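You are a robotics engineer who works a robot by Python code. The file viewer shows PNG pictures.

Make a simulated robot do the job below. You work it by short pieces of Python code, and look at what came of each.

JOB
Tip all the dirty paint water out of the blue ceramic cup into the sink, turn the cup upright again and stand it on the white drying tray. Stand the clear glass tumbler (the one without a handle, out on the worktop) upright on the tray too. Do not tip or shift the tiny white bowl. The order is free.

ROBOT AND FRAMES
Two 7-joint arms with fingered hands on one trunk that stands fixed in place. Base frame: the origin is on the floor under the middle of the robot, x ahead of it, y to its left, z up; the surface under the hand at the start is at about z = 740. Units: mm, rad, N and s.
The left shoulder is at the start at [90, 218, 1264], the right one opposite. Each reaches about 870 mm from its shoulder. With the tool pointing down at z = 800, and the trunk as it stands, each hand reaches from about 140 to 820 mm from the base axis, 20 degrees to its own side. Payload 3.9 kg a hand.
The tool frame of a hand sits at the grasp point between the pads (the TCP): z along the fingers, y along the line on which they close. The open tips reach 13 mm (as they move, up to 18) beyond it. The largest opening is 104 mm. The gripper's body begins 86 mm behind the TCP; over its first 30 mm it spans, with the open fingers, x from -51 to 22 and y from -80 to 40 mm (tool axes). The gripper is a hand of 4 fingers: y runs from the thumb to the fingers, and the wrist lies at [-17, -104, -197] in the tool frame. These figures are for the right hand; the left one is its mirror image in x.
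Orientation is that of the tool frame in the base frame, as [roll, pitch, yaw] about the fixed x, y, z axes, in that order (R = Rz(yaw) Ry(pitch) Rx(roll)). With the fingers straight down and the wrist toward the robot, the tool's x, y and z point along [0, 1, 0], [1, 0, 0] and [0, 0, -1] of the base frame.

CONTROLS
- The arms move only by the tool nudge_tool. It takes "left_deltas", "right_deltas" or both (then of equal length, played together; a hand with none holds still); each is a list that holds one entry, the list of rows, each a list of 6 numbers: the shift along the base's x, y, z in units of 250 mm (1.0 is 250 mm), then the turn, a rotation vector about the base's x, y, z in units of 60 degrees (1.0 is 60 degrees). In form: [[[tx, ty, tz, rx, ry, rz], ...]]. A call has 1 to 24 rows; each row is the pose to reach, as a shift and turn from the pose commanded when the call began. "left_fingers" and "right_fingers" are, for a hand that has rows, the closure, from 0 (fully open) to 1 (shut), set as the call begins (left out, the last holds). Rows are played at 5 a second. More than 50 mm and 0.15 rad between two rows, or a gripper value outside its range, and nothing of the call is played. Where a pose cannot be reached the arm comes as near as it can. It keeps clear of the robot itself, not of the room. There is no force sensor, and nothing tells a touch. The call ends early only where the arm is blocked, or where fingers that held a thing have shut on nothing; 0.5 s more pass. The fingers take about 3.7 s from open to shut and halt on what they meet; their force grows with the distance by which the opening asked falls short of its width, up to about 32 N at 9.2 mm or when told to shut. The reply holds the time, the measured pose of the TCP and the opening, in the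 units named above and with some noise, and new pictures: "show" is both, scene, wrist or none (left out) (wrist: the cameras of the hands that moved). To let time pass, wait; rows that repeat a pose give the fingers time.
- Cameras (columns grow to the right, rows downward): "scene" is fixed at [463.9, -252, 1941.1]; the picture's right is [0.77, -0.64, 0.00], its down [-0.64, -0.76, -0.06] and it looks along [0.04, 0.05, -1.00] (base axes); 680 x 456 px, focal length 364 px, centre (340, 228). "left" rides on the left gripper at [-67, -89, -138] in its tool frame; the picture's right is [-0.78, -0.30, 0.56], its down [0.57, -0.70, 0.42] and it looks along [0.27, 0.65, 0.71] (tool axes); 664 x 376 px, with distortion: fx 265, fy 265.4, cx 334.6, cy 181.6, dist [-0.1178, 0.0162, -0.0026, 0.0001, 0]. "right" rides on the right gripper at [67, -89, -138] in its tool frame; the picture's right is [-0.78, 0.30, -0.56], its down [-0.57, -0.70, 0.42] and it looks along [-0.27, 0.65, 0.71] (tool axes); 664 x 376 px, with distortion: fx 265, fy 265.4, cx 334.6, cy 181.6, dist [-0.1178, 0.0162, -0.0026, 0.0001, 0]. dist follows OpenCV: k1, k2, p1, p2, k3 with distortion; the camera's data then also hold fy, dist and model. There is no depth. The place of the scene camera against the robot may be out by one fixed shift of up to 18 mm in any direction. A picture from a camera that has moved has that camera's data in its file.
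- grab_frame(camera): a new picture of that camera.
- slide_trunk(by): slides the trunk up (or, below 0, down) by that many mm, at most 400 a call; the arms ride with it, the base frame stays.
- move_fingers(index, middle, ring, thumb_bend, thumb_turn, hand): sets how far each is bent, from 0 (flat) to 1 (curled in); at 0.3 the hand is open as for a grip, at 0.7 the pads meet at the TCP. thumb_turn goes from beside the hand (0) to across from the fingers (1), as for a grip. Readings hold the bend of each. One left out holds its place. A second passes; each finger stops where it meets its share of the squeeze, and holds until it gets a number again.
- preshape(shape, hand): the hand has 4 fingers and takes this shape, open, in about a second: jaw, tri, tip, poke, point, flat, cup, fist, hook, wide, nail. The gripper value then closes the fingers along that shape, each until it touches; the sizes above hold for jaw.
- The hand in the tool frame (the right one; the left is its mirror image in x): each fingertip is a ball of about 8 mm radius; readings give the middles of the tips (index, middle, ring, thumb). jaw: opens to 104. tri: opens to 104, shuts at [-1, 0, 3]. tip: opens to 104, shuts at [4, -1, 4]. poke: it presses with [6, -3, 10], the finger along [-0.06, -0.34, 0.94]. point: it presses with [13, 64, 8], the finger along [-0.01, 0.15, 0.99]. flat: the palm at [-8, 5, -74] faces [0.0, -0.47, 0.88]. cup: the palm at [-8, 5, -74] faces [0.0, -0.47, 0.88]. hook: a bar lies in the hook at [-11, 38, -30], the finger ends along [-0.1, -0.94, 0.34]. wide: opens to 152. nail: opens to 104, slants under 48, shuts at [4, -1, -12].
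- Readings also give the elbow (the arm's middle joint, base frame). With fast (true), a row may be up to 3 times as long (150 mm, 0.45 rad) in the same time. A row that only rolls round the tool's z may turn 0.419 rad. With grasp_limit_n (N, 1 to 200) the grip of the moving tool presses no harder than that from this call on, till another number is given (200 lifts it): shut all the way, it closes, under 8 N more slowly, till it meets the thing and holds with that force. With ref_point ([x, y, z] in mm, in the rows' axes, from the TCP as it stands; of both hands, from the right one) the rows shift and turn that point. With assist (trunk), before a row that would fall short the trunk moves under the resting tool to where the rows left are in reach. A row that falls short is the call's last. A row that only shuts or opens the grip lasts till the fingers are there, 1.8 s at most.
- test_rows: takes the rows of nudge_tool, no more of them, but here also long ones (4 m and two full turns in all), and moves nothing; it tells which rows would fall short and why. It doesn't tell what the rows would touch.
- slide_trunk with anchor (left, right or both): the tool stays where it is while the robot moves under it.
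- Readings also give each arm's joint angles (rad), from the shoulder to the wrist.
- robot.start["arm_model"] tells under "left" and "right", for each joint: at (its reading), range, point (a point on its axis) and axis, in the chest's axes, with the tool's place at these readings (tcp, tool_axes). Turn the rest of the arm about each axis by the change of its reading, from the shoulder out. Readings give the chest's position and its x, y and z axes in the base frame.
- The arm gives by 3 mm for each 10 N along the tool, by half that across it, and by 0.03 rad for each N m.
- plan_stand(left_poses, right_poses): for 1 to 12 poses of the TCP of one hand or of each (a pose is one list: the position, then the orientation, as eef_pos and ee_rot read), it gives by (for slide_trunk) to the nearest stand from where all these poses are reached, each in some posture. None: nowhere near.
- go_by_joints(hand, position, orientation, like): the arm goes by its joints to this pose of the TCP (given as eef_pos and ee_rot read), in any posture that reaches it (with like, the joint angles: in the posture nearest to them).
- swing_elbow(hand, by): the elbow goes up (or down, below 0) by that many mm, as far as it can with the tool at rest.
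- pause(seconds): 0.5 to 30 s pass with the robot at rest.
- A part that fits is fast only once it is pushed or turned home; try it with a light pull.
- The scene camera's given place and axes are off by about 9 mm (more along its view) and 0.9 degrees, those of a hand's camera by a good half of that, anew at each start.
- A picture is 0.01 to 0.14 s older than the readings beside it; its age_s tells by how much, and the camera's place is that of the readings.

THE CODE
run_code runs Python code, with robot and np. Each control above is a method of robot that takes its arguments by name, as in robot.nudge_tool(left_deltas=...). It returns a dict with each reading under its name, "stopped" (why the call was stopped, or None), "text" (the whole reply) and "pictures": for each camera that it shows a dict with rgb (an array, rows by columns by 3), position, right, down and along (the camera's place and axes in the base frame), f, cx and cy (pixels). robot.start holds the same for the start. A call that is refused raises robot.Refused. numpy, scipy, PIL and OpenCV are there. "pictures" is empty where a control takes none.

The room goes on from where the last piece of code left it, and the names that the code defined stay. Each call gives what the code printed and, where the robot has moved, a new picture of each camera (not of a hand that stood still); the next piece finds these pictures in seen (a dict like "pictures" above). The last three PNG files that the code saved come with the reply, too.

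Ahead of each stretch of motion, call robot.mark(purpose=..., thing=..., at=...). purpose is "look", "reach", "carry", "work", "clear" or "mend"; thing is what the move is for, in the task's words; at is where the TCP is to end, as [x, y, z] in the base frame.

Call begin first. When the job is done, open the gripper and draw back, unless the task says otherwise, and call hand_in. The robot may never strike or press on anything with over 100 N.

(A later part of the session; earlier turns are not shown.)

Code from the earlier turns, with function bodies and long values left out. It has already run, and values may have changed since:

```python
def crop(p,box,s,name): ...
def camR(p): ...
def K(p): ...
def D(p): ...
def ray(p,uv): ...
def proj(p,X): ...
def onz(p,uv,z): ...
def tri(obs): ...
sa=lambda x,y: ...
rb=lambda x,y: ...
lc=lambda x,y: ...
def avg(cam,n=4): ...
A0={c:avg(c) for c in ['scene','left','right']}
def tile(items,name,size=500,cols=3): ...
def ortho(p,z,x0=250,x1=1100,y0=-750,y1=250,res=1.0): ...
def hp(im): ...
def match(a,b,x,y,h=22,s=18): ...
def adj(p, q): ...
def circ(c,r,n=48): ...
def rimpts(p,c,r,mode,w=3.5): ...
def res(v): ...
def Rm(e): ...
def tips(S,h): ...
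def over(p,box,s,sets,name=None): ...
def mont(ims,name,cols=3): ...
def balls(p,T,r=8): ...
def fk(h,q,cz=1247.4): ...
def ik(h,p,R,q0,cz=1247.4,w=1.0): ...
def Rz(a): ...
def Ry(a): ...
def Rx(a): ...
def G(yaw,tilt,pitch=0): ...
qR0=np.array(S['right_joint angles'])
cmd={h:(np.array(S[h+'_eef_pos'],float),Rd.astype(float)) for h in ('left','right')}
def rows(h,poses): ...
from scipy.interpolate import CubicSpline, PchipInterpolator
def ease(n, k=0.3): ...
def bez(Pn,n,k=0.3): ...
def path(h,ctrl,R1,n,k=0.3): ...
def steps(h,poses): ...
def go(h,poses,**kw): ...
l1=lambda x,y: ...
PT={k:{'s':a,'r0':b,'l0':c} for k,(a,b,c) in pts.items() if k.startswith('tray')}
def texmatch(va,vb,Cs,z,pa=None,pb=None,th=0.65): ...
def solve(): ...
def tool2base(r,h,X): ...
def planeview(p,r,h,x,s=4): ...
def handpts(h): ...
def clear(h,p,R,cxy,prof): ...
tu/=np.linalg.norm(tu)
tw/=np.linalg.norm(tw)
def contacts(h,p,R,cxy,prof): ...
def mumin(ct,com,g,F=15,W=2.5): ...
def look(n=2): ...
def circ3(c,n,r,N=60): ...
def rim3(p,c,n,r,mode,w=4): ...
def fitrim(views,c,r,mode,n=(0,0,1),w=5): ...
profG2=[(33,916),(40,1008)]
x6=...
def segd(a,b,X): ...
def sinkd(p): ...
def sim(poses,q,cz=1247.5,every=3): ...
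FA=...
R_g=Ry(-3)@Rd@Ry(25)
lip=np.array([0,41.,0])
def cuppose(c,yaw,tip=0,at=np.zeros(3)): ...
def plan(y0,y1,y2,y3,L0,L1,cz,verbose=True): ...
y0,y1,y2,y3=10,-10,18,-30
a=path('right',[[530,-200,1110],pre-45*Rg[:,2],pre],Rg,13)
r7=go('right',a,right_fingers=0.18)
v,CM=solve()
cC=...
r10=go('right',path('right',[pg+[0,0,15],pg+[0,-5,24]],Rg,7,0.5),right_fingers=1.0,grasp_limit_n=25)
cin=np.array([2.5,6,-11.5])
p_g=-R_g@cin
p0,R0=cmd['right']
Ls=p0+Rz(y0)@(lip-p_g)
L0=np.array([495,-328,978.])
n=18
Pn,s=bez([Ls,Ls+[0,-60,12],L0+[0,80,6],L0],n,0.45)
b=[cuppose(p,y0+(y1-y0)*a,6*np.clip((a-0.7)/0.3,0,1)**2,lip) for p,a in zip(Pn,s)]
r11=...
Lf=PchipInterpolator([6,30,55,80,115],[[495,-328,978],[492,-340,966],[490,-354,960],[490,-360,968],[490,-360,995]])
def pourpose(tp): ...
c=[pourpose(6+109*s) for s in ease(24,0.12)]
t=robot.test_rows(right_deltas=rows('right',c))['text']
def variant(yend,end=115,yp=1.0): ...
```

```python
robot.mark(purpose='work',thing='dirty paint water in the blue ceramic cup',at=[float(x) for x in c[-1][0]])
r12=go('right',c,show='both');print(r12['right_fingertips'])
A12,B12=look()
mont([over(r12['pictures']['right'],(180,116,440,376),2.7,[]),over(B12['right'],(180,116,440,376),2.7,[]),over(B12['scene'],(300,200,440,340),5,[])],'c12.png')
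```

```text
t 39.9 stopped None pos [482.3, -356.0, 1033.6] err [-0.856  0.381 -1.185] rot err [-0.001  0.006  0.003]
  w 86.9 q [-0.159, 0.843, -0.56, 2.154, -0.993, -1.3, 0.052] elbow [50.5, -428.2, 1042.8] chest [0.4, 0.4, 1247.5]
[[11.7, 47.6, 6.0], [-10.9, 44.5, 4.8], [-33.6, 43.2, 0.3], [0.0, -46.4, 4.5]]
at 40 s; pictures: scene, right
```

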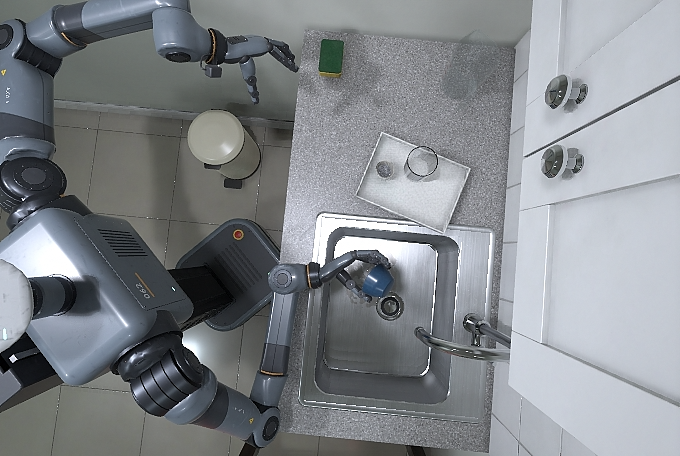

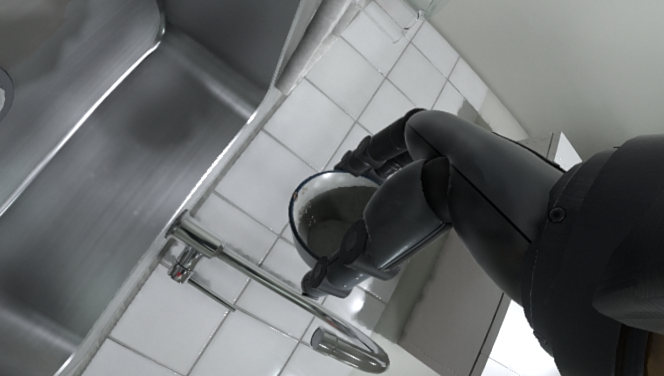

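View /workdir/runs/start0/c12.png

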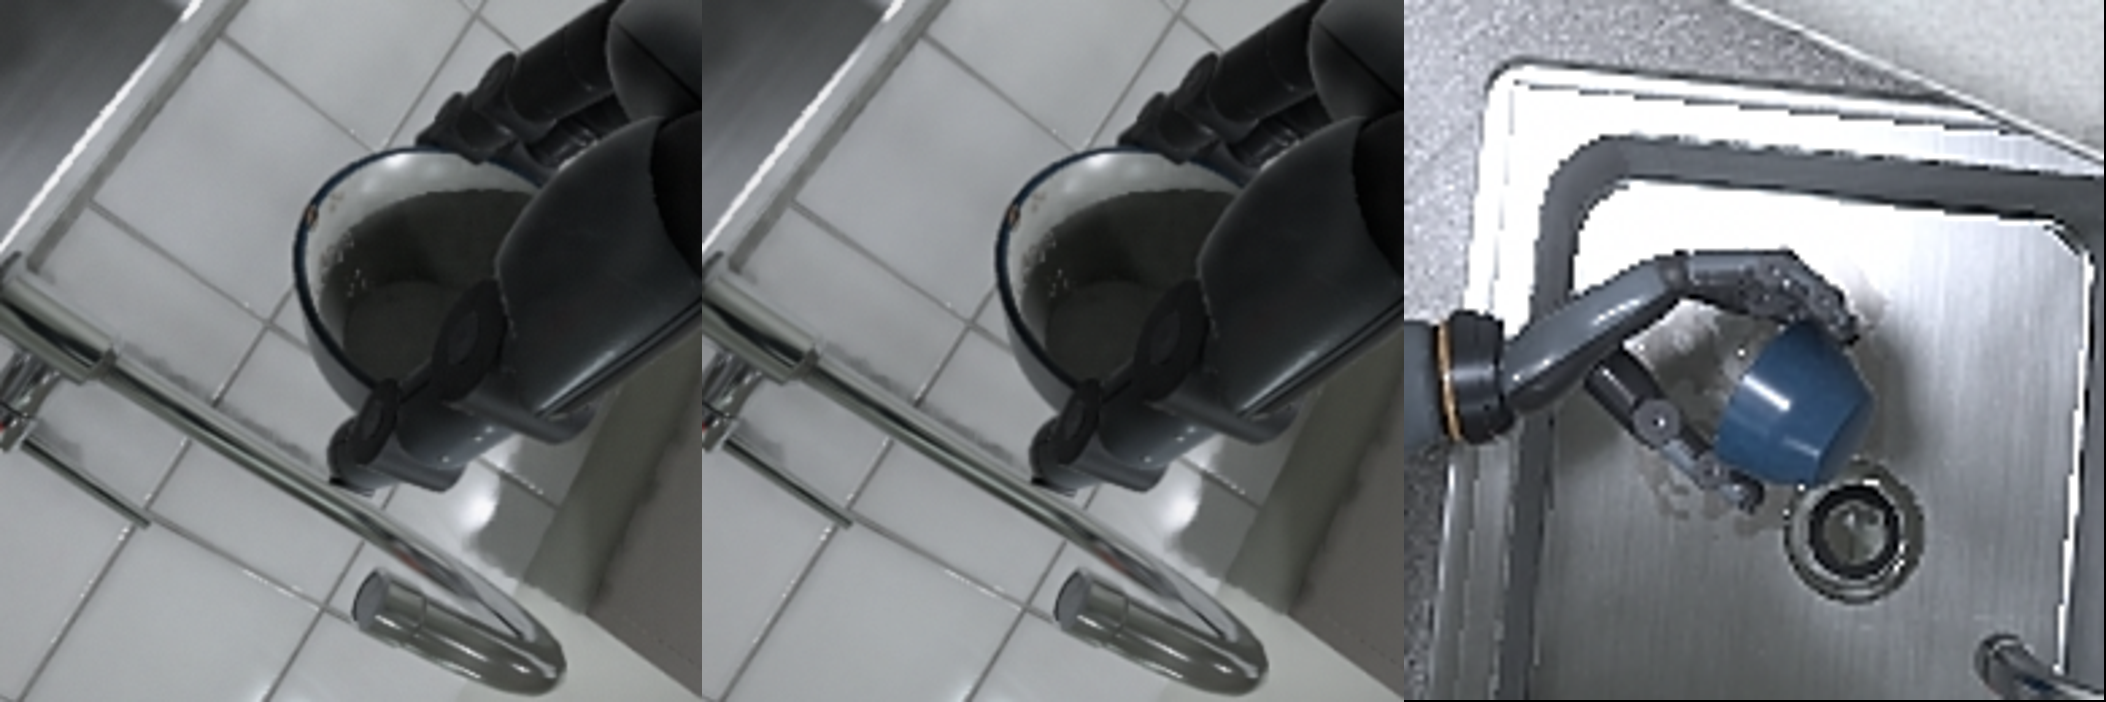

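```python
r13=robot.pause(seconds=1.5)
A13,B13=look(3)
def bright(p,g=0.55): return p|{'rgb':(255*(p['rgb']/255.)**g).astype(np.uint8)}
mont([over(bright(B12['right']),(270,155,400,285),6,[]),over(bright(B13['right']),(270,155,400,285),6,[])],'c13.png')
# plan the way back and on to the tray
TC={k:tri([(CM[a],o[a]) for a in o])[0] for k,o in PT.items()};tc=np.mean(list(TC.values()),0)
xG=fitrim([B13['left'],B13['scene']],x6[:3],v[26],'dark')
dC=tc+56*tu-36*tw;dC[2]=cC[2]+5.0;print(dC,np.linalg.norm(dC[:2]-xG[:2]),'tumbler uw',(xG[:3]-tc)@tu,(xG[:3]-tc)@tw)
y3=-30
pe,Re=cuppose(dC,y3)
for nm,F in (('shut',r12['right_fingertips']),('open',[[12.7,62,1],[-10.5,63,2],[-35.3,62,-2],[0,-63,0]])):
    T=pe+np.array(F)@Re.T;print(nm,np.c_[(T-tc)@tu,(T-tc)@tw,T[:,2]].round())
c0=Lf(115)-Rz(y2)@Rx(-115)@lip;print(c0)
```

```text
rim [ 775.022 -196.056 1004.978] lean deg [ 3.892 -2.217] n [47, 59] rms 0.89
[ 734.214 -285.91   963.384] 98.68688561102005 tumbler uw -4.74809006918985 41.69722438841359
shut [[ 83.  -0. 954.]
 [ 92. -19. 945.]
 [103. -39. 939.]
 [ 10. -60. 945.]]
open [[ 96.   6. 959.]
 [108. -10. 949.]
 [121. -31. 942.]
 [ -3. -71. 948.]]
[ 484.646 -343.521 1032.159]
at 41 s; pictures: scene, c13.png
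```

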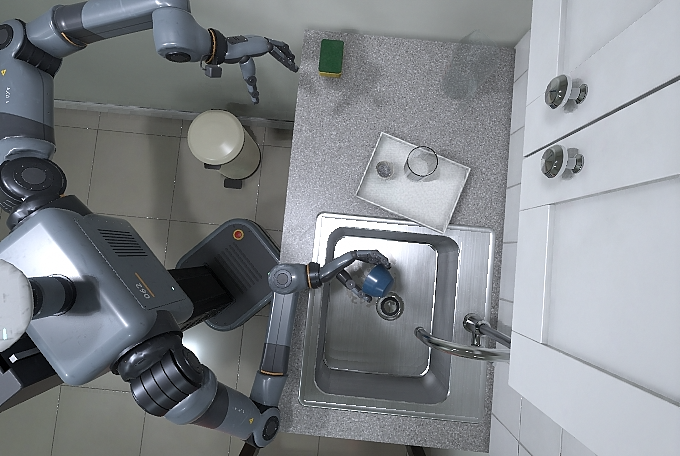

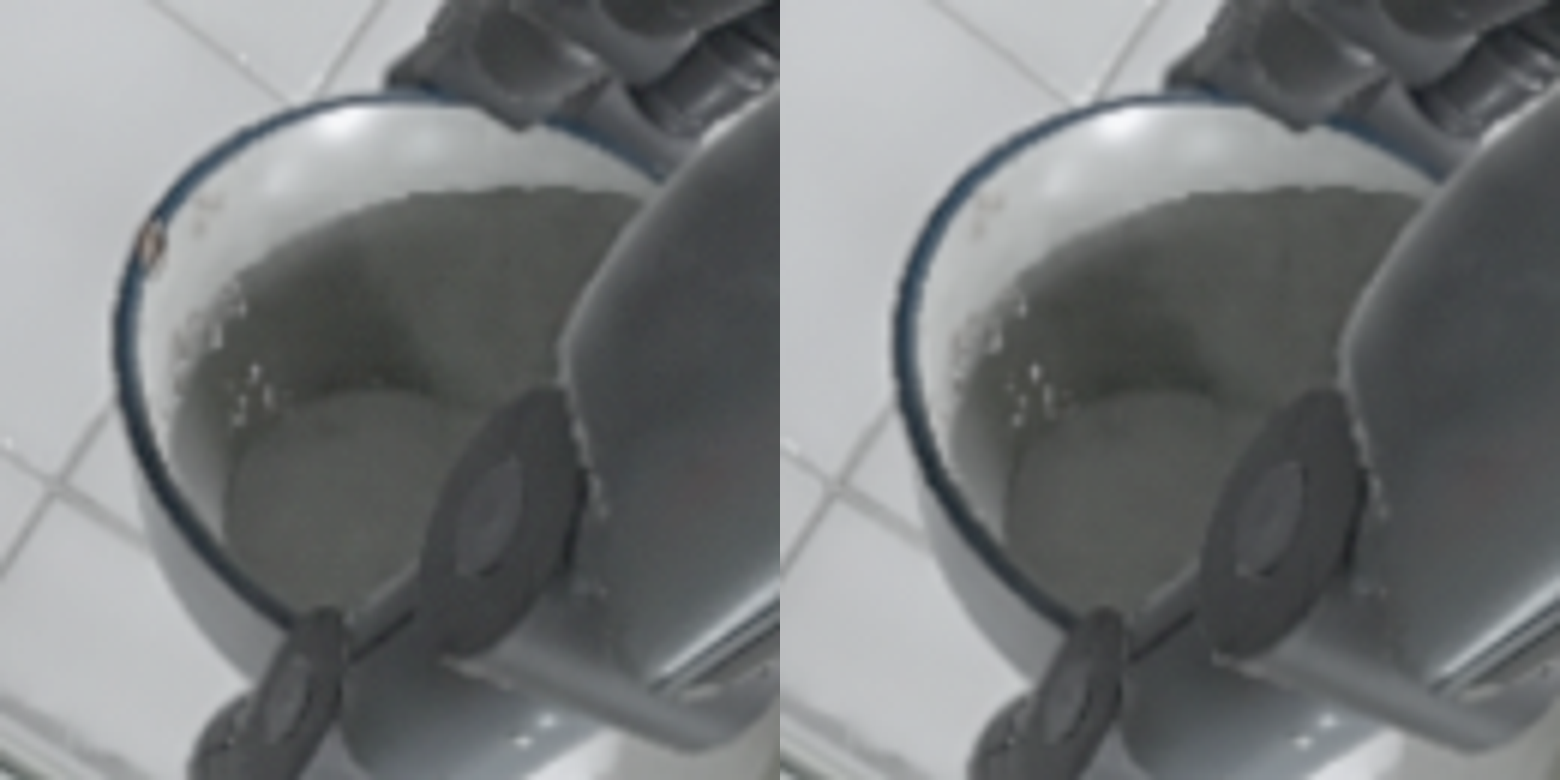

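View /workdir/runs/start0/c13.png

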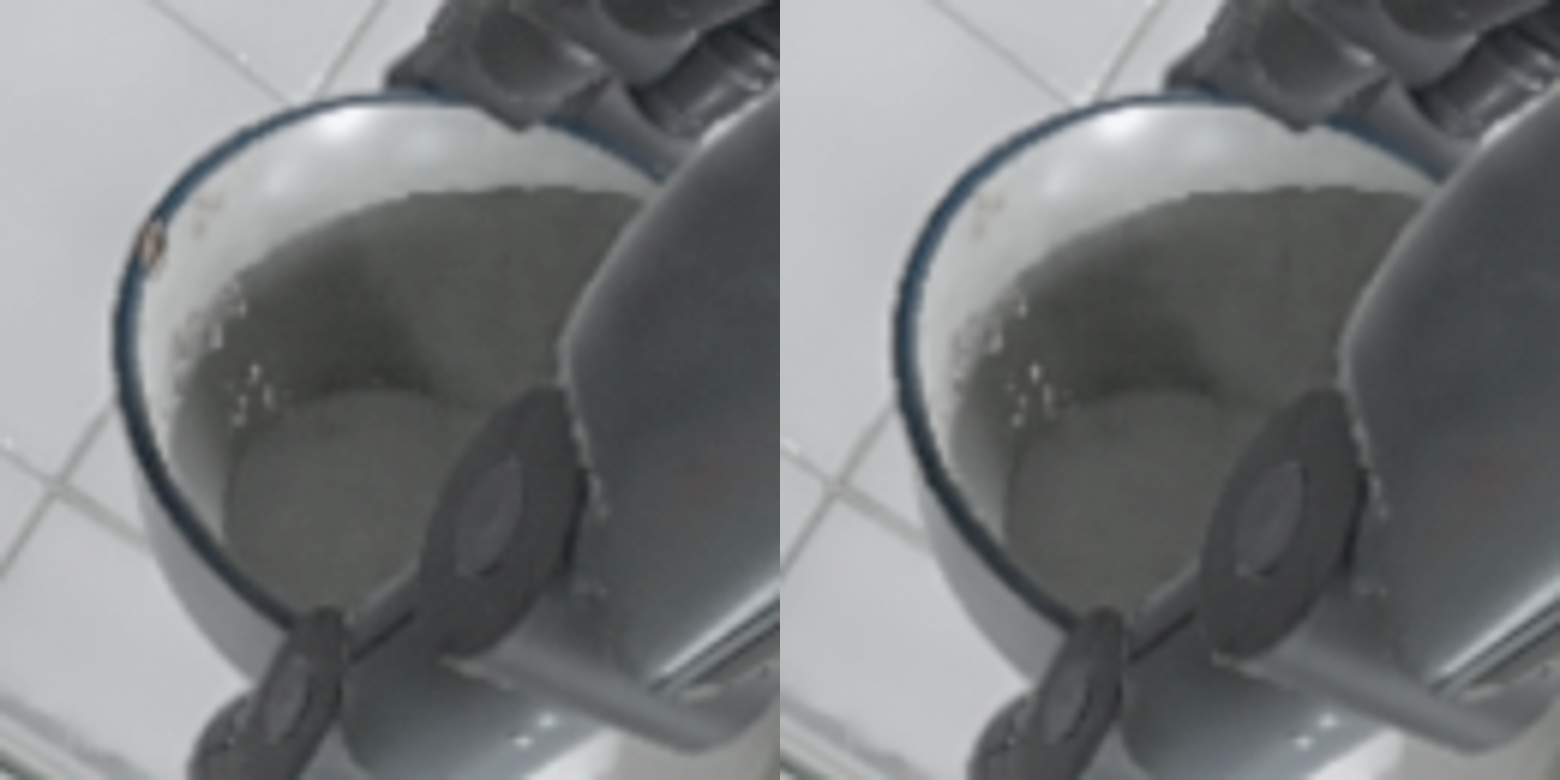

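```python
dC=tc+52*tu-38*tw;dC[2]=cC[2]+5.0;y3=-27
tt=np.arange(1,25)/24
tipf=PchipInterpolator([-.05,0,0.1,0.3,0.5,0.65,0.78,1],[115,115,104,67,30,8,0,0])
yawf=PchipInterpolator([-.05,0,0.25,0.5,0.7,0.88,1],[18,18,10,-6,-20,y3,y3])
ctrl=np.array([c0,[560,-320,1035],dC+[-60,-8,72],dC+[0,0,70],dC+[0,0,45],dC+[0,0,14]])
Pn,s=bez(ctrl,400,0.001)
sf=PchipInterpolator([-.05,0,0.2,0.4,0.6,0.8,0.92,1,1.05],[0,0,0.04,0.22,0.55,0.87,0.975,1,1])
cs=np.array([np.interp(sf(tt),np.r_[0,s],np.r_[c0[j],Pn[:,j]]) for j in range(3)]).T
d=[cuppose(p,float(yawf(t_)),float(tipf(t_))) for p,t_ in zip(cs,tt)]
print(steps('right',d))
for p,t_,(pp,R) in zip(cs,tt,d):
    print(p.round(),round(float(tipf(t_))),round(float(yawf(t_))),'w',round((p-tc)@tw),'base z',round(p[2]-47),'tumbler',round(np.linalg.norm(p[:2]-x6[:2])-82),min(clear('right',pp,R,x6[:2],profG2).values()))
q=sim(d,np.array(r12['right_joint angles']),every=2)
print(robot.test_rows(right_deltas=rows('right',d))['text'])
```

```text
(np.float64(21.949408039838783), 0.14983354121780768)
[ 485. -343. 1032.] 112 18 w -283 base z 985 tumbler 245 221.3
[ 487. -343. 1032.] 106 17 w -282 base z 985 tumbler 243 220.0
[ 489. -342. 1032.] 100 15 w -279 base z 985 tumbler 240 217.9
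[ 493. -341. 1032.] 93 14 w -276 base z 985 tumbler 237 215.4
[ 496. -340. 1033.] 85 12 w -272 base z 986 tumbler 233 212.9
[ 503. -338. 1033.] 77 10 w -265 base z 986 tumbler 227 208.0
[ 512. -335. 1033.] 69 8 w -256 base z 986 tumbler 217 200.5
[ 524. -332. 1033.] 61 6 w -244 base z 986 tumbler 205 190.2
[ 537. -328. 1034.] 53 3 w -231 base z 987 tumbler 192 177.6
[ 550. -324. 1034.] 45 0 w -217 base z 987 tumbler 178 164.4
[ 567. -320. 1034.] 37 -3 w -200 base z 987 tumbler 161 148.4
[ 587. -315. 1034.] 30 -6 w -180 base z 987 tumbler 142 130.4
[ 608. -309. 1034.] 23 -9 w -159 base z 987 tumbler 122 112.4
[ 628. -305. 1033.] 16 -12 w -139 base z 986 tumbler 102 96.0
[ 647. -300. 1032.] 11 -15 w -120 base z 985 tumbler 84 82.3
[ 668. -296. 1030.] 7 -18 w -100 base z 983 tumbler 66 69.7
[ 687. -291. 1027.] 3 -20 w -80 base z 980 tumbler 49 59.3
[ 705. -288. 1022.] 1 -23 w -63 base z 975 tumbler 34 52.6
[ 719. -285. 1014.] 0 -25 w -49 base z 967 tumbler 24 50.3
[ 727. -284. 1004.] 0 -26 w -42 base z 957 tumbler 19 51.1
[ 730. -283.  993.] 0 -27 w -39 base z 946 tumbler 17 52.3
[ 731. -283.  985.] 0 -27 w -38 base z 938 tumbler 17 52.9
[ 731. -283.  980.] 0 -27 w -38 base z 933 tumbler 17 53.3
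[ 731. -283.  977.] 0 -27 w -38 base z 930 tumbler 17 53.5
1 [ 485. -356. 1033.] [-0.14  0.8  -0.52  2.21 -0.85 -1.32  0.01] 0.0 elb [  55. -420. 1034.] wr [ 323. -210. 1081.] cam [ 352. -248.  989.] tap 137
3 [ 490. -354. 1031.] [-0.1   0.71 -0.44  2.26 -0.62 -1.4  -0.04] 0.0 elb [  69. -402. 1019.] wr [ 340. -215. 1119.] cam [ 361. -233. 1020.] tap 133
5 [ 499. -350. 1028.] [-0.02  0.6  -0.33  2.28 -0.36 -1.5  -0.06] 0.0 elb [  93. -379. 1003.] wr [ 364. -233. 1161.] cam [ 379. -224. 1059.] tap 133
7 [ 519. -341. 1025.] [ 0.1   0.49 -0.2   2.23 -0.14 -1.6  -0.03] 0.0 elb [ 129. -352.  993.] wr [ 397. -256. 1192.] cam [ 410. -220. 1096.] tap 137
9 [ 545. -331. 1024.] [ 0.22  0.38 -0.07  2.13  0.01 -1.66  0.06] 0.0 elb [ 165. -324.  991.] wr [ 432. -284. 1210.] cam [ 448. -224. 1127.] tap 115
11 [ 581. -318. 1022.] [ 0.33  0.29  0.04  2.    0.12 -1.65  0.17] 0.0 elb [ 198. -299.  996.] wr [ 468. -308. 1215.] cam [ 493. -232. 1150.] tap 98
13 [ 623. -304. 1021.] [ 0.42  0.22  0.13  1.86  0.18 -1.58  0.29] 0.0 elb [ 223. -278. 1004.] wr [ 502. -327. 1207.] cam [ 537. -241. 1163.] tap 88
15 [ 663. -293. 1018.] [ 0.49  0.17  0.18  1.73  0.19 -1.47  0.41] 0.0 elb [ 241. -262. 1012.] wr [ 531. -332. 1193.] cam [ 577. -244. 1165.] tap 87
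17 [ 701. -283. 1010.] [ 0.56  0.14  0.2   1.59  0.17 -1.35  0.5 ] 0.0 elb [ 257. -251. 1021.] wr [ 560. -329. 1176.] cam [ 614. -242. 1158.] tap 99
19 [ 723. -279.  992.] [ 0.59  0.13  0.18  1.48  0.1  -1.25  0.57] 0.0 elb [ 264. -245. 1026.] wr [ 578. -317. 1157.] cam [ 637. -234. 1140.] tap 117
21 [ 727. -279.  973.] [ 0.58  0.12  0.18  1.44  0.09 -1.2   0.58] 0.0 elb [ 261. -243. 1023.] wr [ 581. -315. 1138.] cam [ 642. -232. 1122.] tap 121
23 [ 727. -279.  966.] [ 0.57  0.11  0.18  1.43  0.09 -1.18  0.58] 0.0 elb [ 259. -242. 1022.] wr [ 581. -315. 1131.] cam [ 642. -232. 1114.] tap 121
every row is in reach
right fingertips at the last pose, as now bent (base frame): [[775.0, -289.0, 967.0], [762.0, -305.0, 958.0], [752.0, -325.0, 954.0], [686.0, -256.0, 959.0]]
at 41 s; pictures: scene
```

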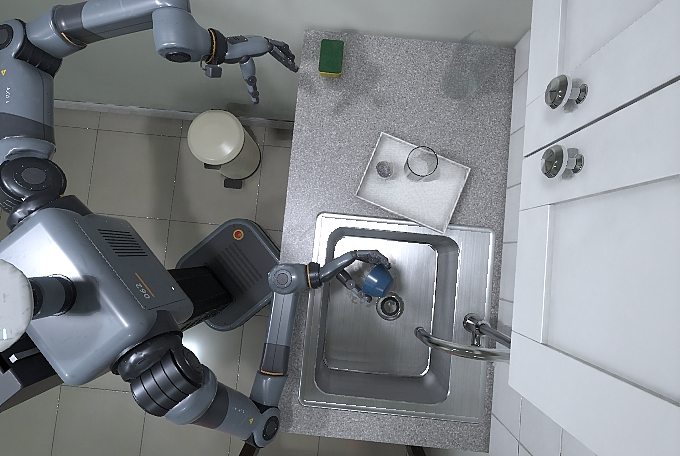

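```python
def simq(poses,q):
    ez=[];td=[];Qs=[]
    for p,R in poses:
        q,e=ik('right',np.array(p),R,q);P=fk('right',q)[2];ez.append(P[3]);Qs.append(q)
        td.append(min(segd(P[3],P[4],FA)-55,segd(P[4],P[5],FA)-55,segd(P[5],P[6],FA)-65,segd(P[6],p+R@[-15,35,-72],FA)-42)-13)
    ez=np.array(ez);return ez[ez[:,2].argmin()].round(),round(min(td)),np.array(Qs)[:,3].max().round(2),ez[-1].round()
def back(yaws,mid,y3,top=70):
    yawf=PchipInterpolator([-.05,0,0.25,0.5,0.7,0.88,1],[18,18]+yaws+[y3,y3])
    Pn,s=bez(np.array([c0,mid,dC+[-60,-8,top],dC+[0,0,top],dC+[0,0,42],dC+[0,0,14]]),400,0.001)
    cs=np.array([np.interp(sf(tt),np.r_[0,s],np.r_[c0[j],Pn[:,j]]) for j in range(3)]).T
    return [cuppose(p,float(yawf(t_)),float(tipf(t_))) for p,t_ in zip(cs,tt)],cs
q12=np.array(r12['right_joint angles'])
for yaws,mid,y3,top in [([20,15,0],[560,-260,1010],-20,55),([25,25,5],[540,-220,1010],-20,55),([28,30,10],[540,-200,1010],-15,55),([18,10,-5],[560,-290,1000],-20,50)]:
    dd,cs=back(yaws,mid,y3,top);print(yaws,mid,simq(dd,q12),steps('right',dd))
# how my model compares with the robot on the moves so far
print('reach',simq(a,qR0)[3],r7['right_elbow'])
over(B13['scene'],(200,340,340,456),6,[([r12['right_elbow']],'red'),(balls(B13['scene'],np.array([r12['right_elbow']]),55),'yellow')],'e.png')
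```

```text
[20, 15, 0] [560, -260, 1010] (array([ 150., -367., 1008.]), 54, np.float64(2.37), array([ 256., -284., 1027.])) (np.float64(21.266524081973813), 0.14642954312869616)
[25, 25, 5] [540, -220, 1010] (array([ 139., -399., 1026.]), 54, np.float64(2.41), array([ 252., -307., 1032.])) (np.float64(21.92309389091436), 0.14668568737082757)
[28, 30, 10] [540, -200, 1010] (array([ 253., -330., 1042.]), 48, np.float64(2.43), array([ 253., -330., 1042.])) (np.float64(22.30465442857966), 0.1477187746839991)
[18, 10, -5] [560, -290, 1000] (array([ 151., -358., 1002.]), 54, np.float64(2.35), array([ 258., -278., 1027.])) (np.float64(20.94808102944535), 0.14640675306408174)
reach [ 191. -452. 1112.] [195.8, -455.1, 1120.5]
at 41 s; pictures: e.png
```

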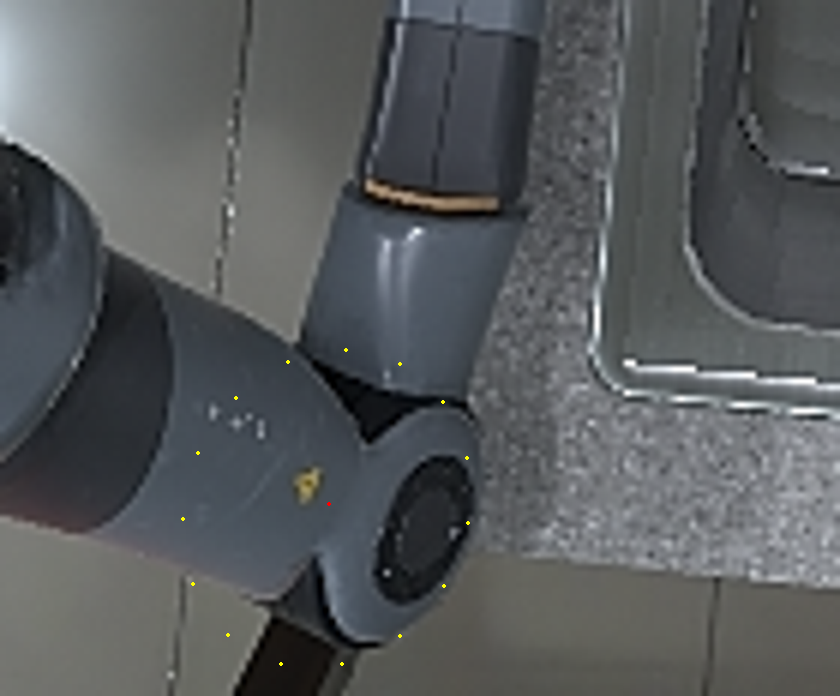

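```python
y3=-22;d,cs=back([21,16,0],[555,-255,1010],y3,55)
print(simq(d,q12),steps('right',d),'tumbler gap',min(np.linalg.norm(cs[:,:2]-x6[:2],axis=1))-82,'cam z',min((p+R@[67,-89,-138])[2] for p,R in d))
print([(round((p-tc)@tw),round(p[2]-47)) for p in cs[10:]])
t=robot.test_rows(right_deltas=rows('right',d))['text'];print(t)
if t.startswith('every'):
    robot.mark(purpose='carry',thing='blue ceramic cup',at=[float(x) for x in cuppose(dC,y3)[0]])
    r14=go('right',d);print(r14['right_fingertips'])
    A14,B14=look()
    x14=fitrim([B14['left'],B14['right'],B14['scene']],dC+[0,0,14],v[22],'blue',w=6)
    print('in tool',Rm(r14['right_ee_rot']).T@(x14[:3]-r14['right_eef_pos']),'uw',(x14[:3]-tc)@tu,(x14[:3]-tc)@tw)
    sets=[(circ3(x14[:3],np.r_[x14[3:],1],40.2),'red')]
    mont([over(B14['right'],(180,116,440,376),2.7,sets),over(B14['scene'],(350,115,490,255),5,sets),over(B14['left'],(470,80,610,220),5,sets)],'c14.png')
```

```text
(array([ 148., -373., 1010.]), 55, np.float64(2.37), array([ 254., -285., 1026.])) (np.float64(21.334537366277907), 0.14645802572243893) tumbler gap 16.863864931987067 cam z 975.6987180136042
[(-200, 973), (-180, 972), (-160, 971), (-140, 970), (-122, 969), (-103, 968), (-85, 967), (-68, 965), (-55, 961), (-44, 955), (-39, 946), (-38, 938), (-38, 933), (-38, 930)]
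every row is in reach
right fingertips at the last pose, as now bent (base frame): [[775.0, -285.0, 967.0], [764.0, -302.0, 958.0], [756.0, -323.0, 954.0], [684.0, -260.0, 959.0]]
t 46.7 stopped None pos [726.5, -277.2, 964.3] err [-0.07   1.666 -1.306] rot err [0.003 0.    0.002]
  w 85.6 q [0.536, 0.272, 0.045, 1.438, 0.291, -1.159, 0.606] elbow [252.7, -283.9, 1025.9] chest [0.6, 0.5, 1247.1]
[[10.8, 45.9, 5.8], [-10.9, 44.5, 4.8], [-33.6, 43.2, 0.3], [0.0, -46.4, 4.5]]
rim [ 731.647 -282.114  972.682] lean deg [-1.589 -0.839] n [7, 27, 0] rms 0.44
in tool [ 1.019  7.028 -8.394] uw 51.565459074453884 -36.69299850490165
at 47 s; pictures: scene, right
```

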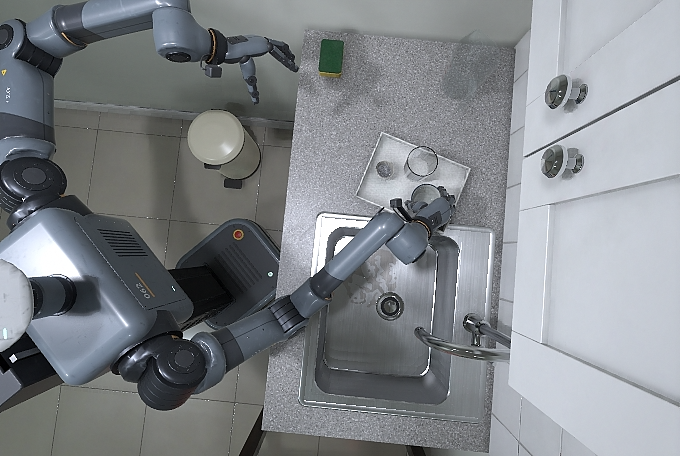

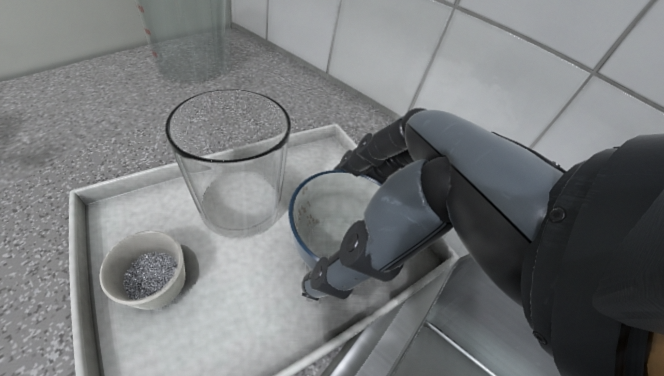

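View /workdir/runs/start0/c14.png

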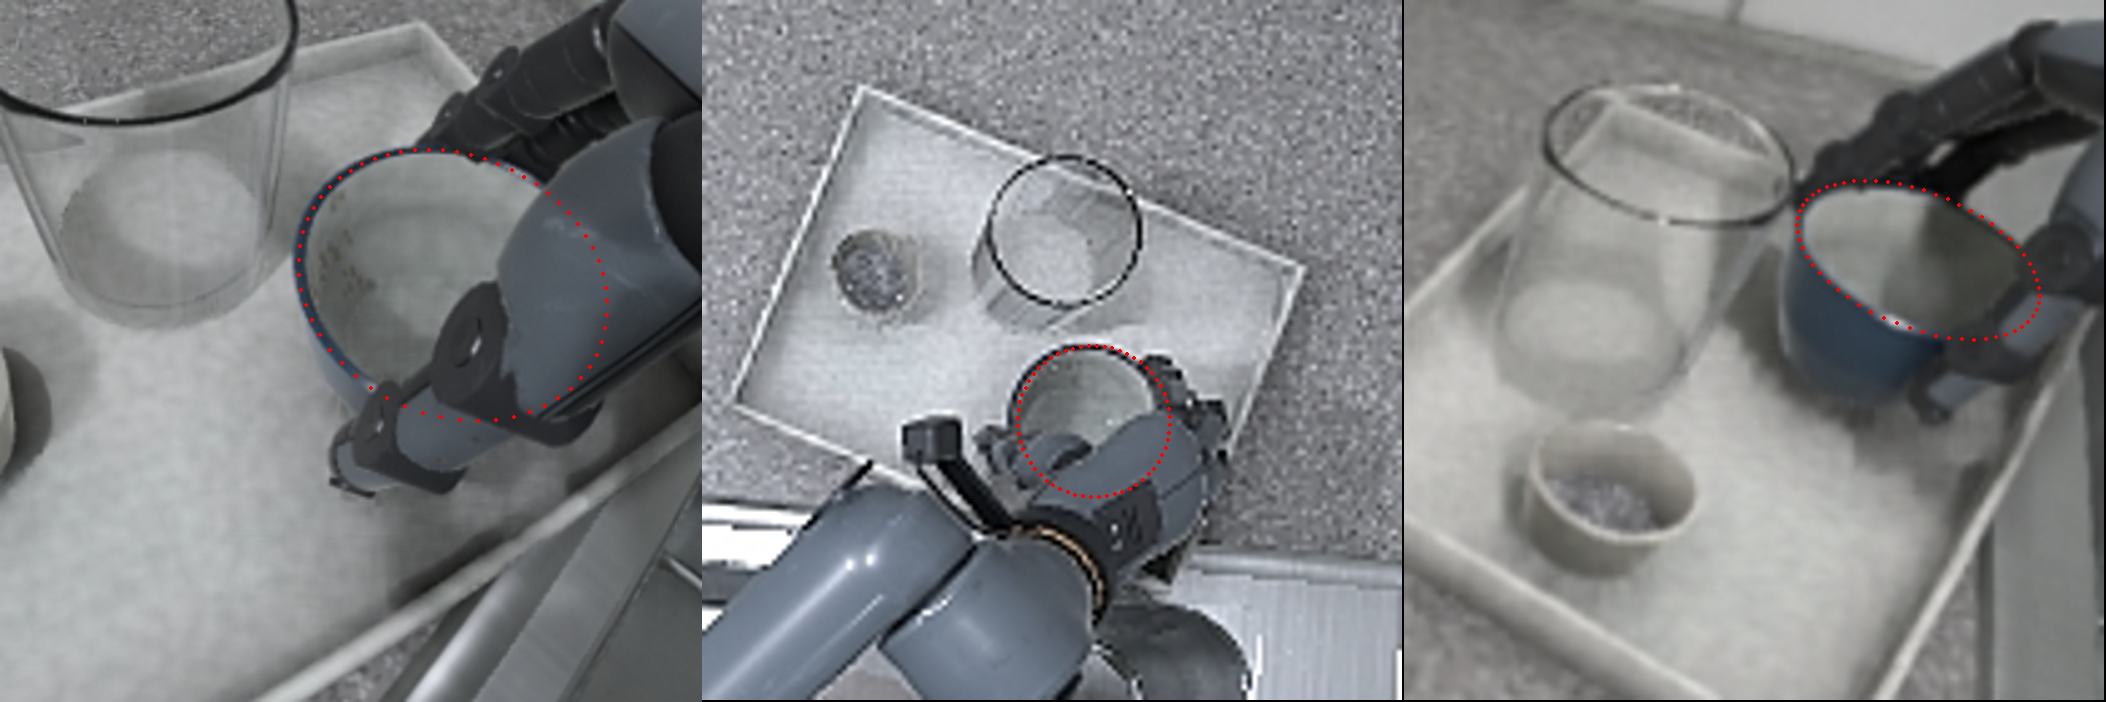

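```python
p0,R0=cmd['right'];pe=np.r_[p0[:2],951.5]
robot.mark(purpose='carry',thing='blue ceramic cup',at=[float(x) for x in pe])
r15=go('right',path('right',[pe],R0,5,0.5));print(r15['right_fingertips'])
A15,B15=look()
x15=fitrim([B15['left'],B15['right']],x14[:3]-[0,0,11],v[22],'blue',w=6)
print('in tool',Rm(r15['right_ee_rot']).T@(x15[:3]-r15['right_eef_pos']))
xg=fitrim([B15['left'],B15['right'],B15['scene']],x6[:3],v[26],'dark')
sets=[]
mont([over(B15['right'],(180,116,440,376),2.7,sets),over(B15['scene'],(350,115,490,255),5,sets),over(B15['left'],(470,80,610,220),5,sets)],'c15.png')
```

```text
t 48.2 stopped None pos [726.8, -277.1, 954.1] err [0.23  1.766 2.6  ] rot err [-0.001 -0.006 -0.   ]
  w 86.3 q [0.525, 0.267, 0.042, 1.422, 0.288, -1.127, 0.6] elbow [253.4, -283.4, 1023.0] chest [-0.6, 0.9, 1247.4]
[[12.1, 47.2, 6.2], [-10.9, 44.5, 4.8], [-33.6, 43.2, 0.3], [0.0, -46.4, 4.5]]
rim [ 731.638 -281.818  963.477] lean deg [-0.794  1.347] n [5, 26] rms 0.33
in tool [ 1.494  6.791 -9.233]
rim [ 777.514 -198.881 1008.114] lean deg [-0.769  0.531] n [33, 54, 58] rms 1.05
at 48 s; pictures: scene, right
```

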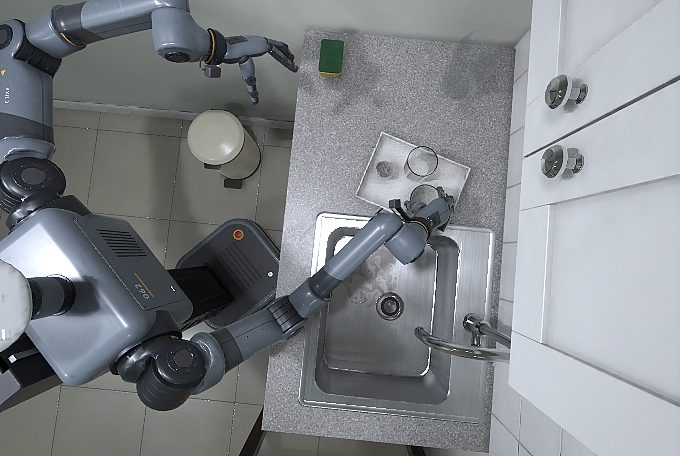

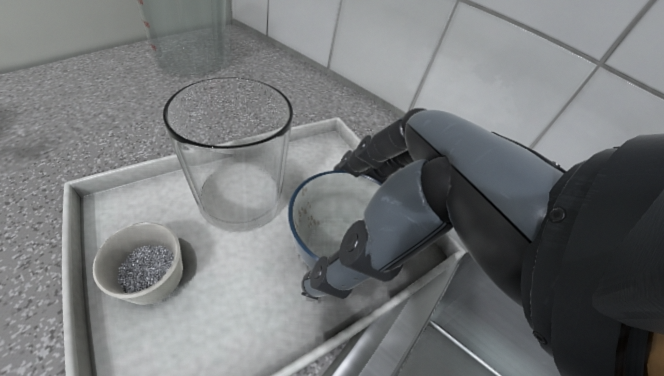

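View /workdir/runs/start0/c15.png

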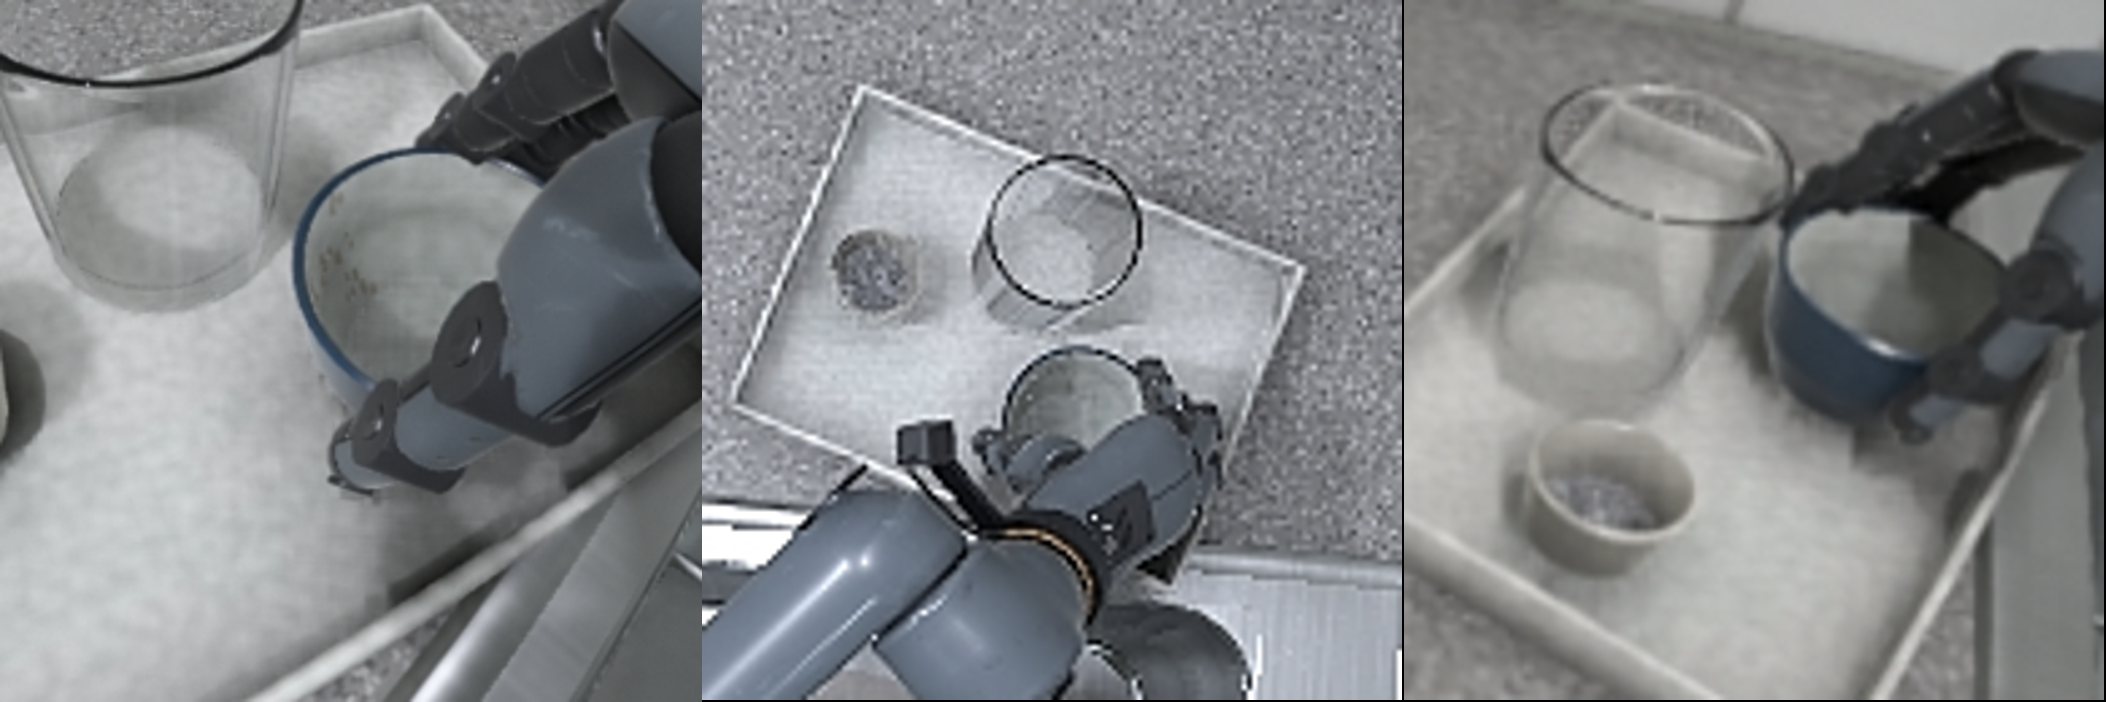

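```python
p0,R0=cmd['right'];pa=np.r_[p0[:2],954.5]+Rz(y3)@[2,0,0]
T=pa+np.array([[13,65,-1.5],[-10.5,65.5,1],[-35.5,65,-3],[0,-65,-1]])@R0.T;print(np.c_[(T-tc)@tu,(T-tc)@tw,T[:,2]].round())
end=np.array([640,-265,1100.])
Pn,s=bez([pa,pa+[-2,-5,70],pa+[-10,-5,115],end],12,0.4)
pl=[(p0+(pa-p0)*min(1,(i+1)/3),R0) for i in range(5)]+[(p,R0) for p in Pn]
chk=simq(pl,np.array(r15['right_joint angles']));print(chk,steps('right',pl),min(min(clear('right',p,R,x6[:2],profG2).values()) for p,R in pl))
t=robot.test_rows(right_deltas=rows('right',pl))['text'];print(t)
if t.startswith('every') and chk[0][2]>995 and chk[1]>25:
    robot.mark(purpose='clear',thing='blue ceramic cup',at=[float(x) for x in end])
    r16=go('right',pl,right_fingers=0.24)
    A16,B16=look(3)
    x16=fitrim([B16['left'],B16['right']],x15[:3],v[22],'blue',w=6)
    xg=fitrim([B16['left'],B16['right'],B16['scene']],x6[:3],v[26],'dark')
    mont([over(A0['scene'],(280,20,520,340),3,[]),over(B16['scene'],(280,20,520,340),3,[]),over(B16['left'],(430,30,630,296),3.6,[])],'c16.png')
```

```text
[[ 90.  12. 965.]
 [104.  -3. 953.]
 [119. -21. 946.]
 [ -1. -81. 952.]]
(array([ 247., -293., 1023.]), 104, np.float64(1.93), array([ 247., -293., 1023.])) (np.float64(25.853150887934117), 0.0) 49.5
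every row is in reach
right fingertips at the last pose, as now bent (base frame): [[687.0, -271.0, 1101.0], [677.0, -289.0, 1093.0], [669.0, -309.0, 1088.0], [597.0, -246.0, 1093.0]]
t 51.9 stopped None pos [639.0, -264.1, 1100.1] err [-1.   0.9  0.1] rot err [ 0.003 -0.003 -0.001]
  w 116.0 q [0.508, 0.288, 0.098, 1.936, 0.298, -1.621, 0.695] elbow [245.2, -291.5, 1025.0] chest [-0.2, 1.2, 1246.6]
rim [ 731.342 -283.375  964.937] lean deg [-1.503  2.307] n [14, 25] rms 0.5
rim [ 776.682 -198.996 1008.281] lean deg [-0.926  1.838] n [40, 54, 57] rms 0.82
at 52 s; pictures: scene, right
```

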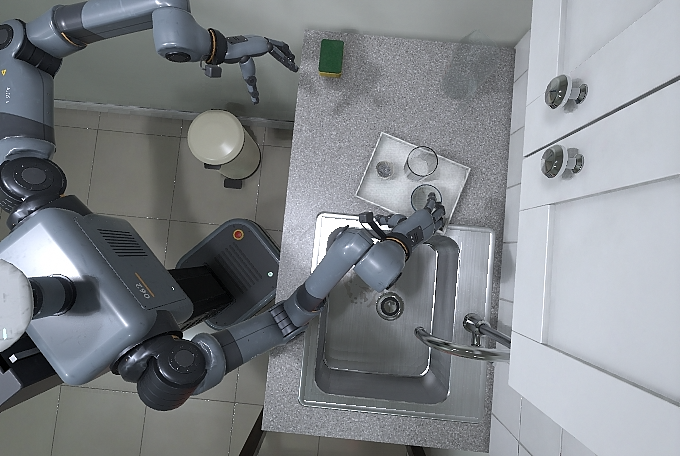

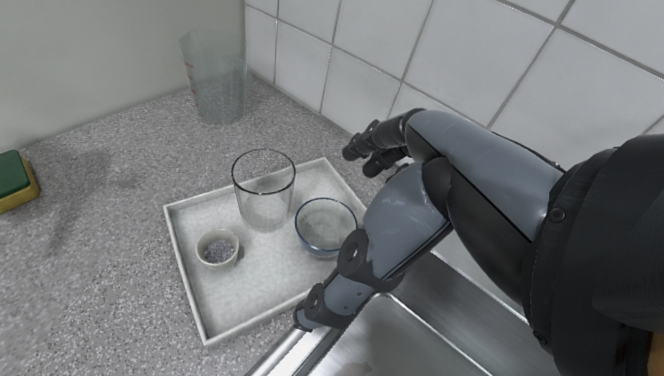

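View /workdir/runs/start0/c16.png

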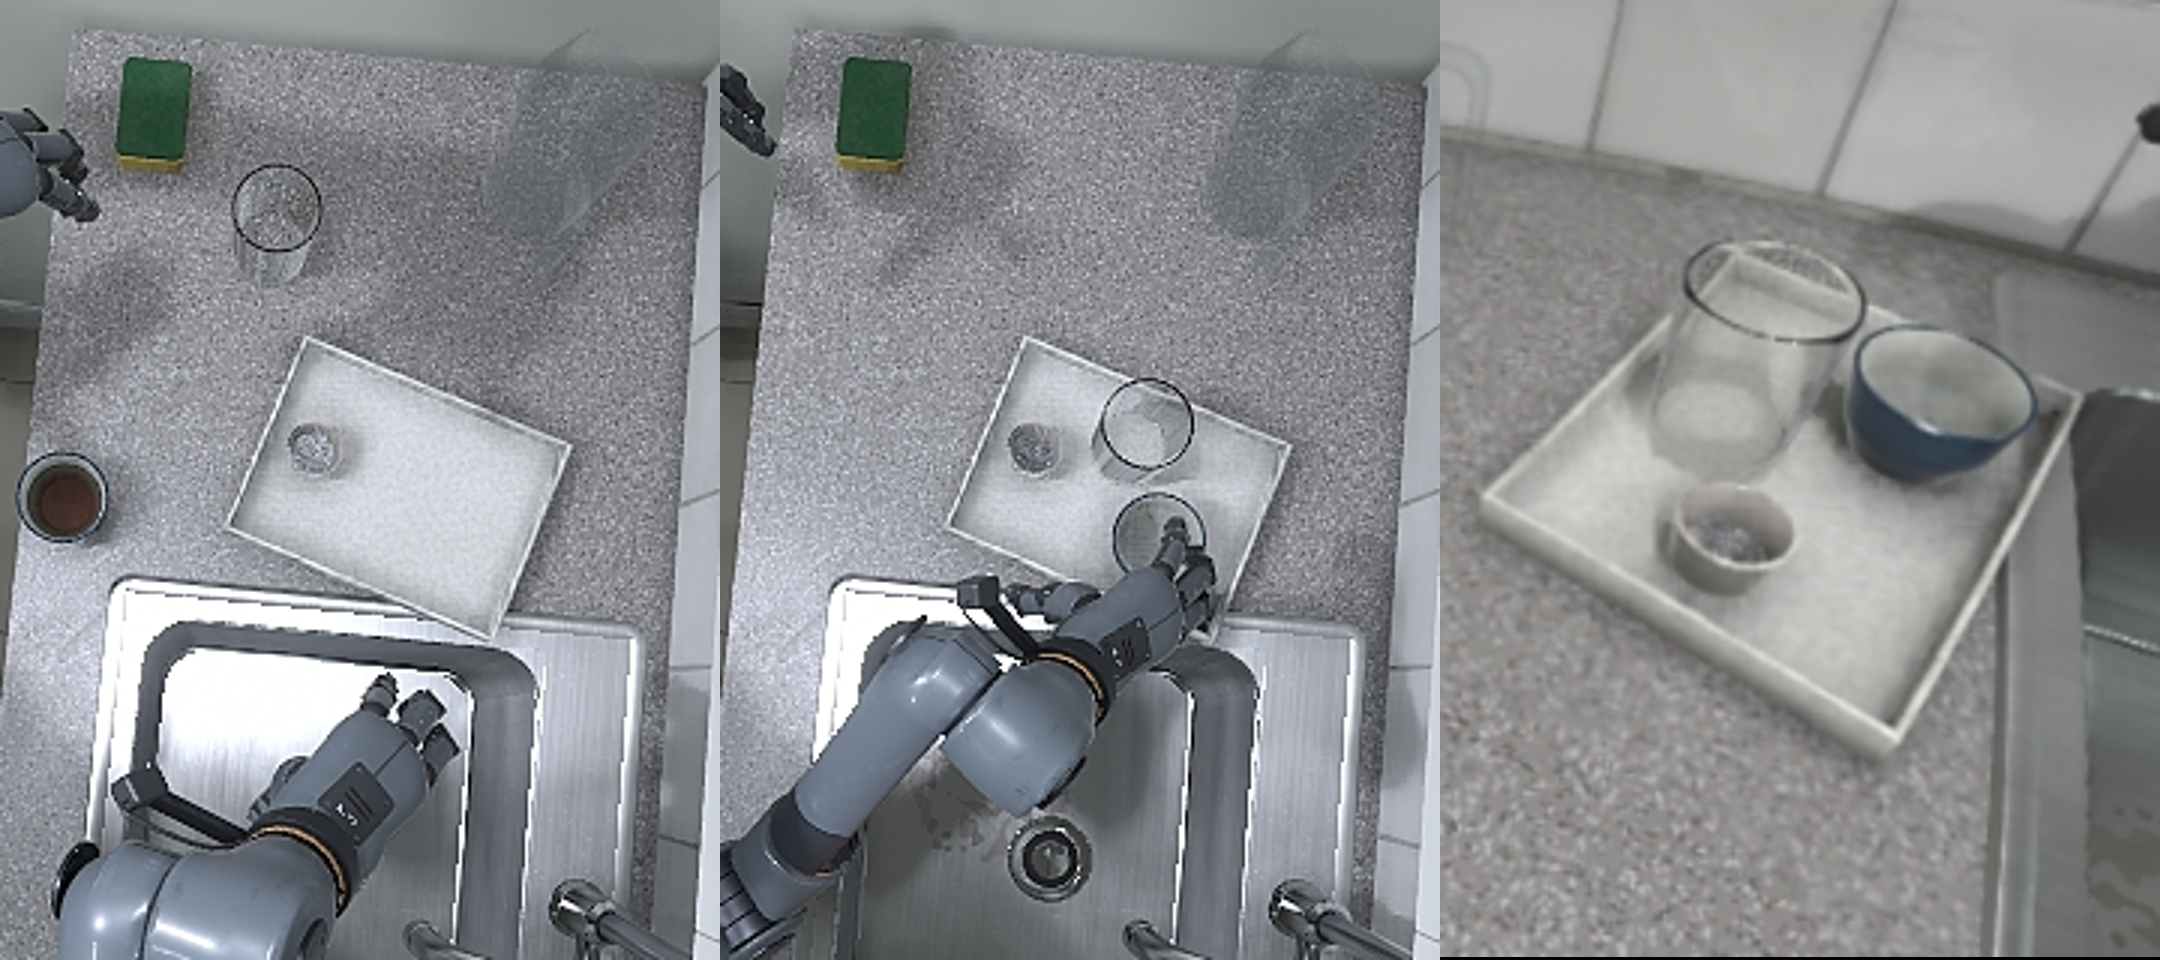

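Request:
hand_in()

```text
Handed in.
```

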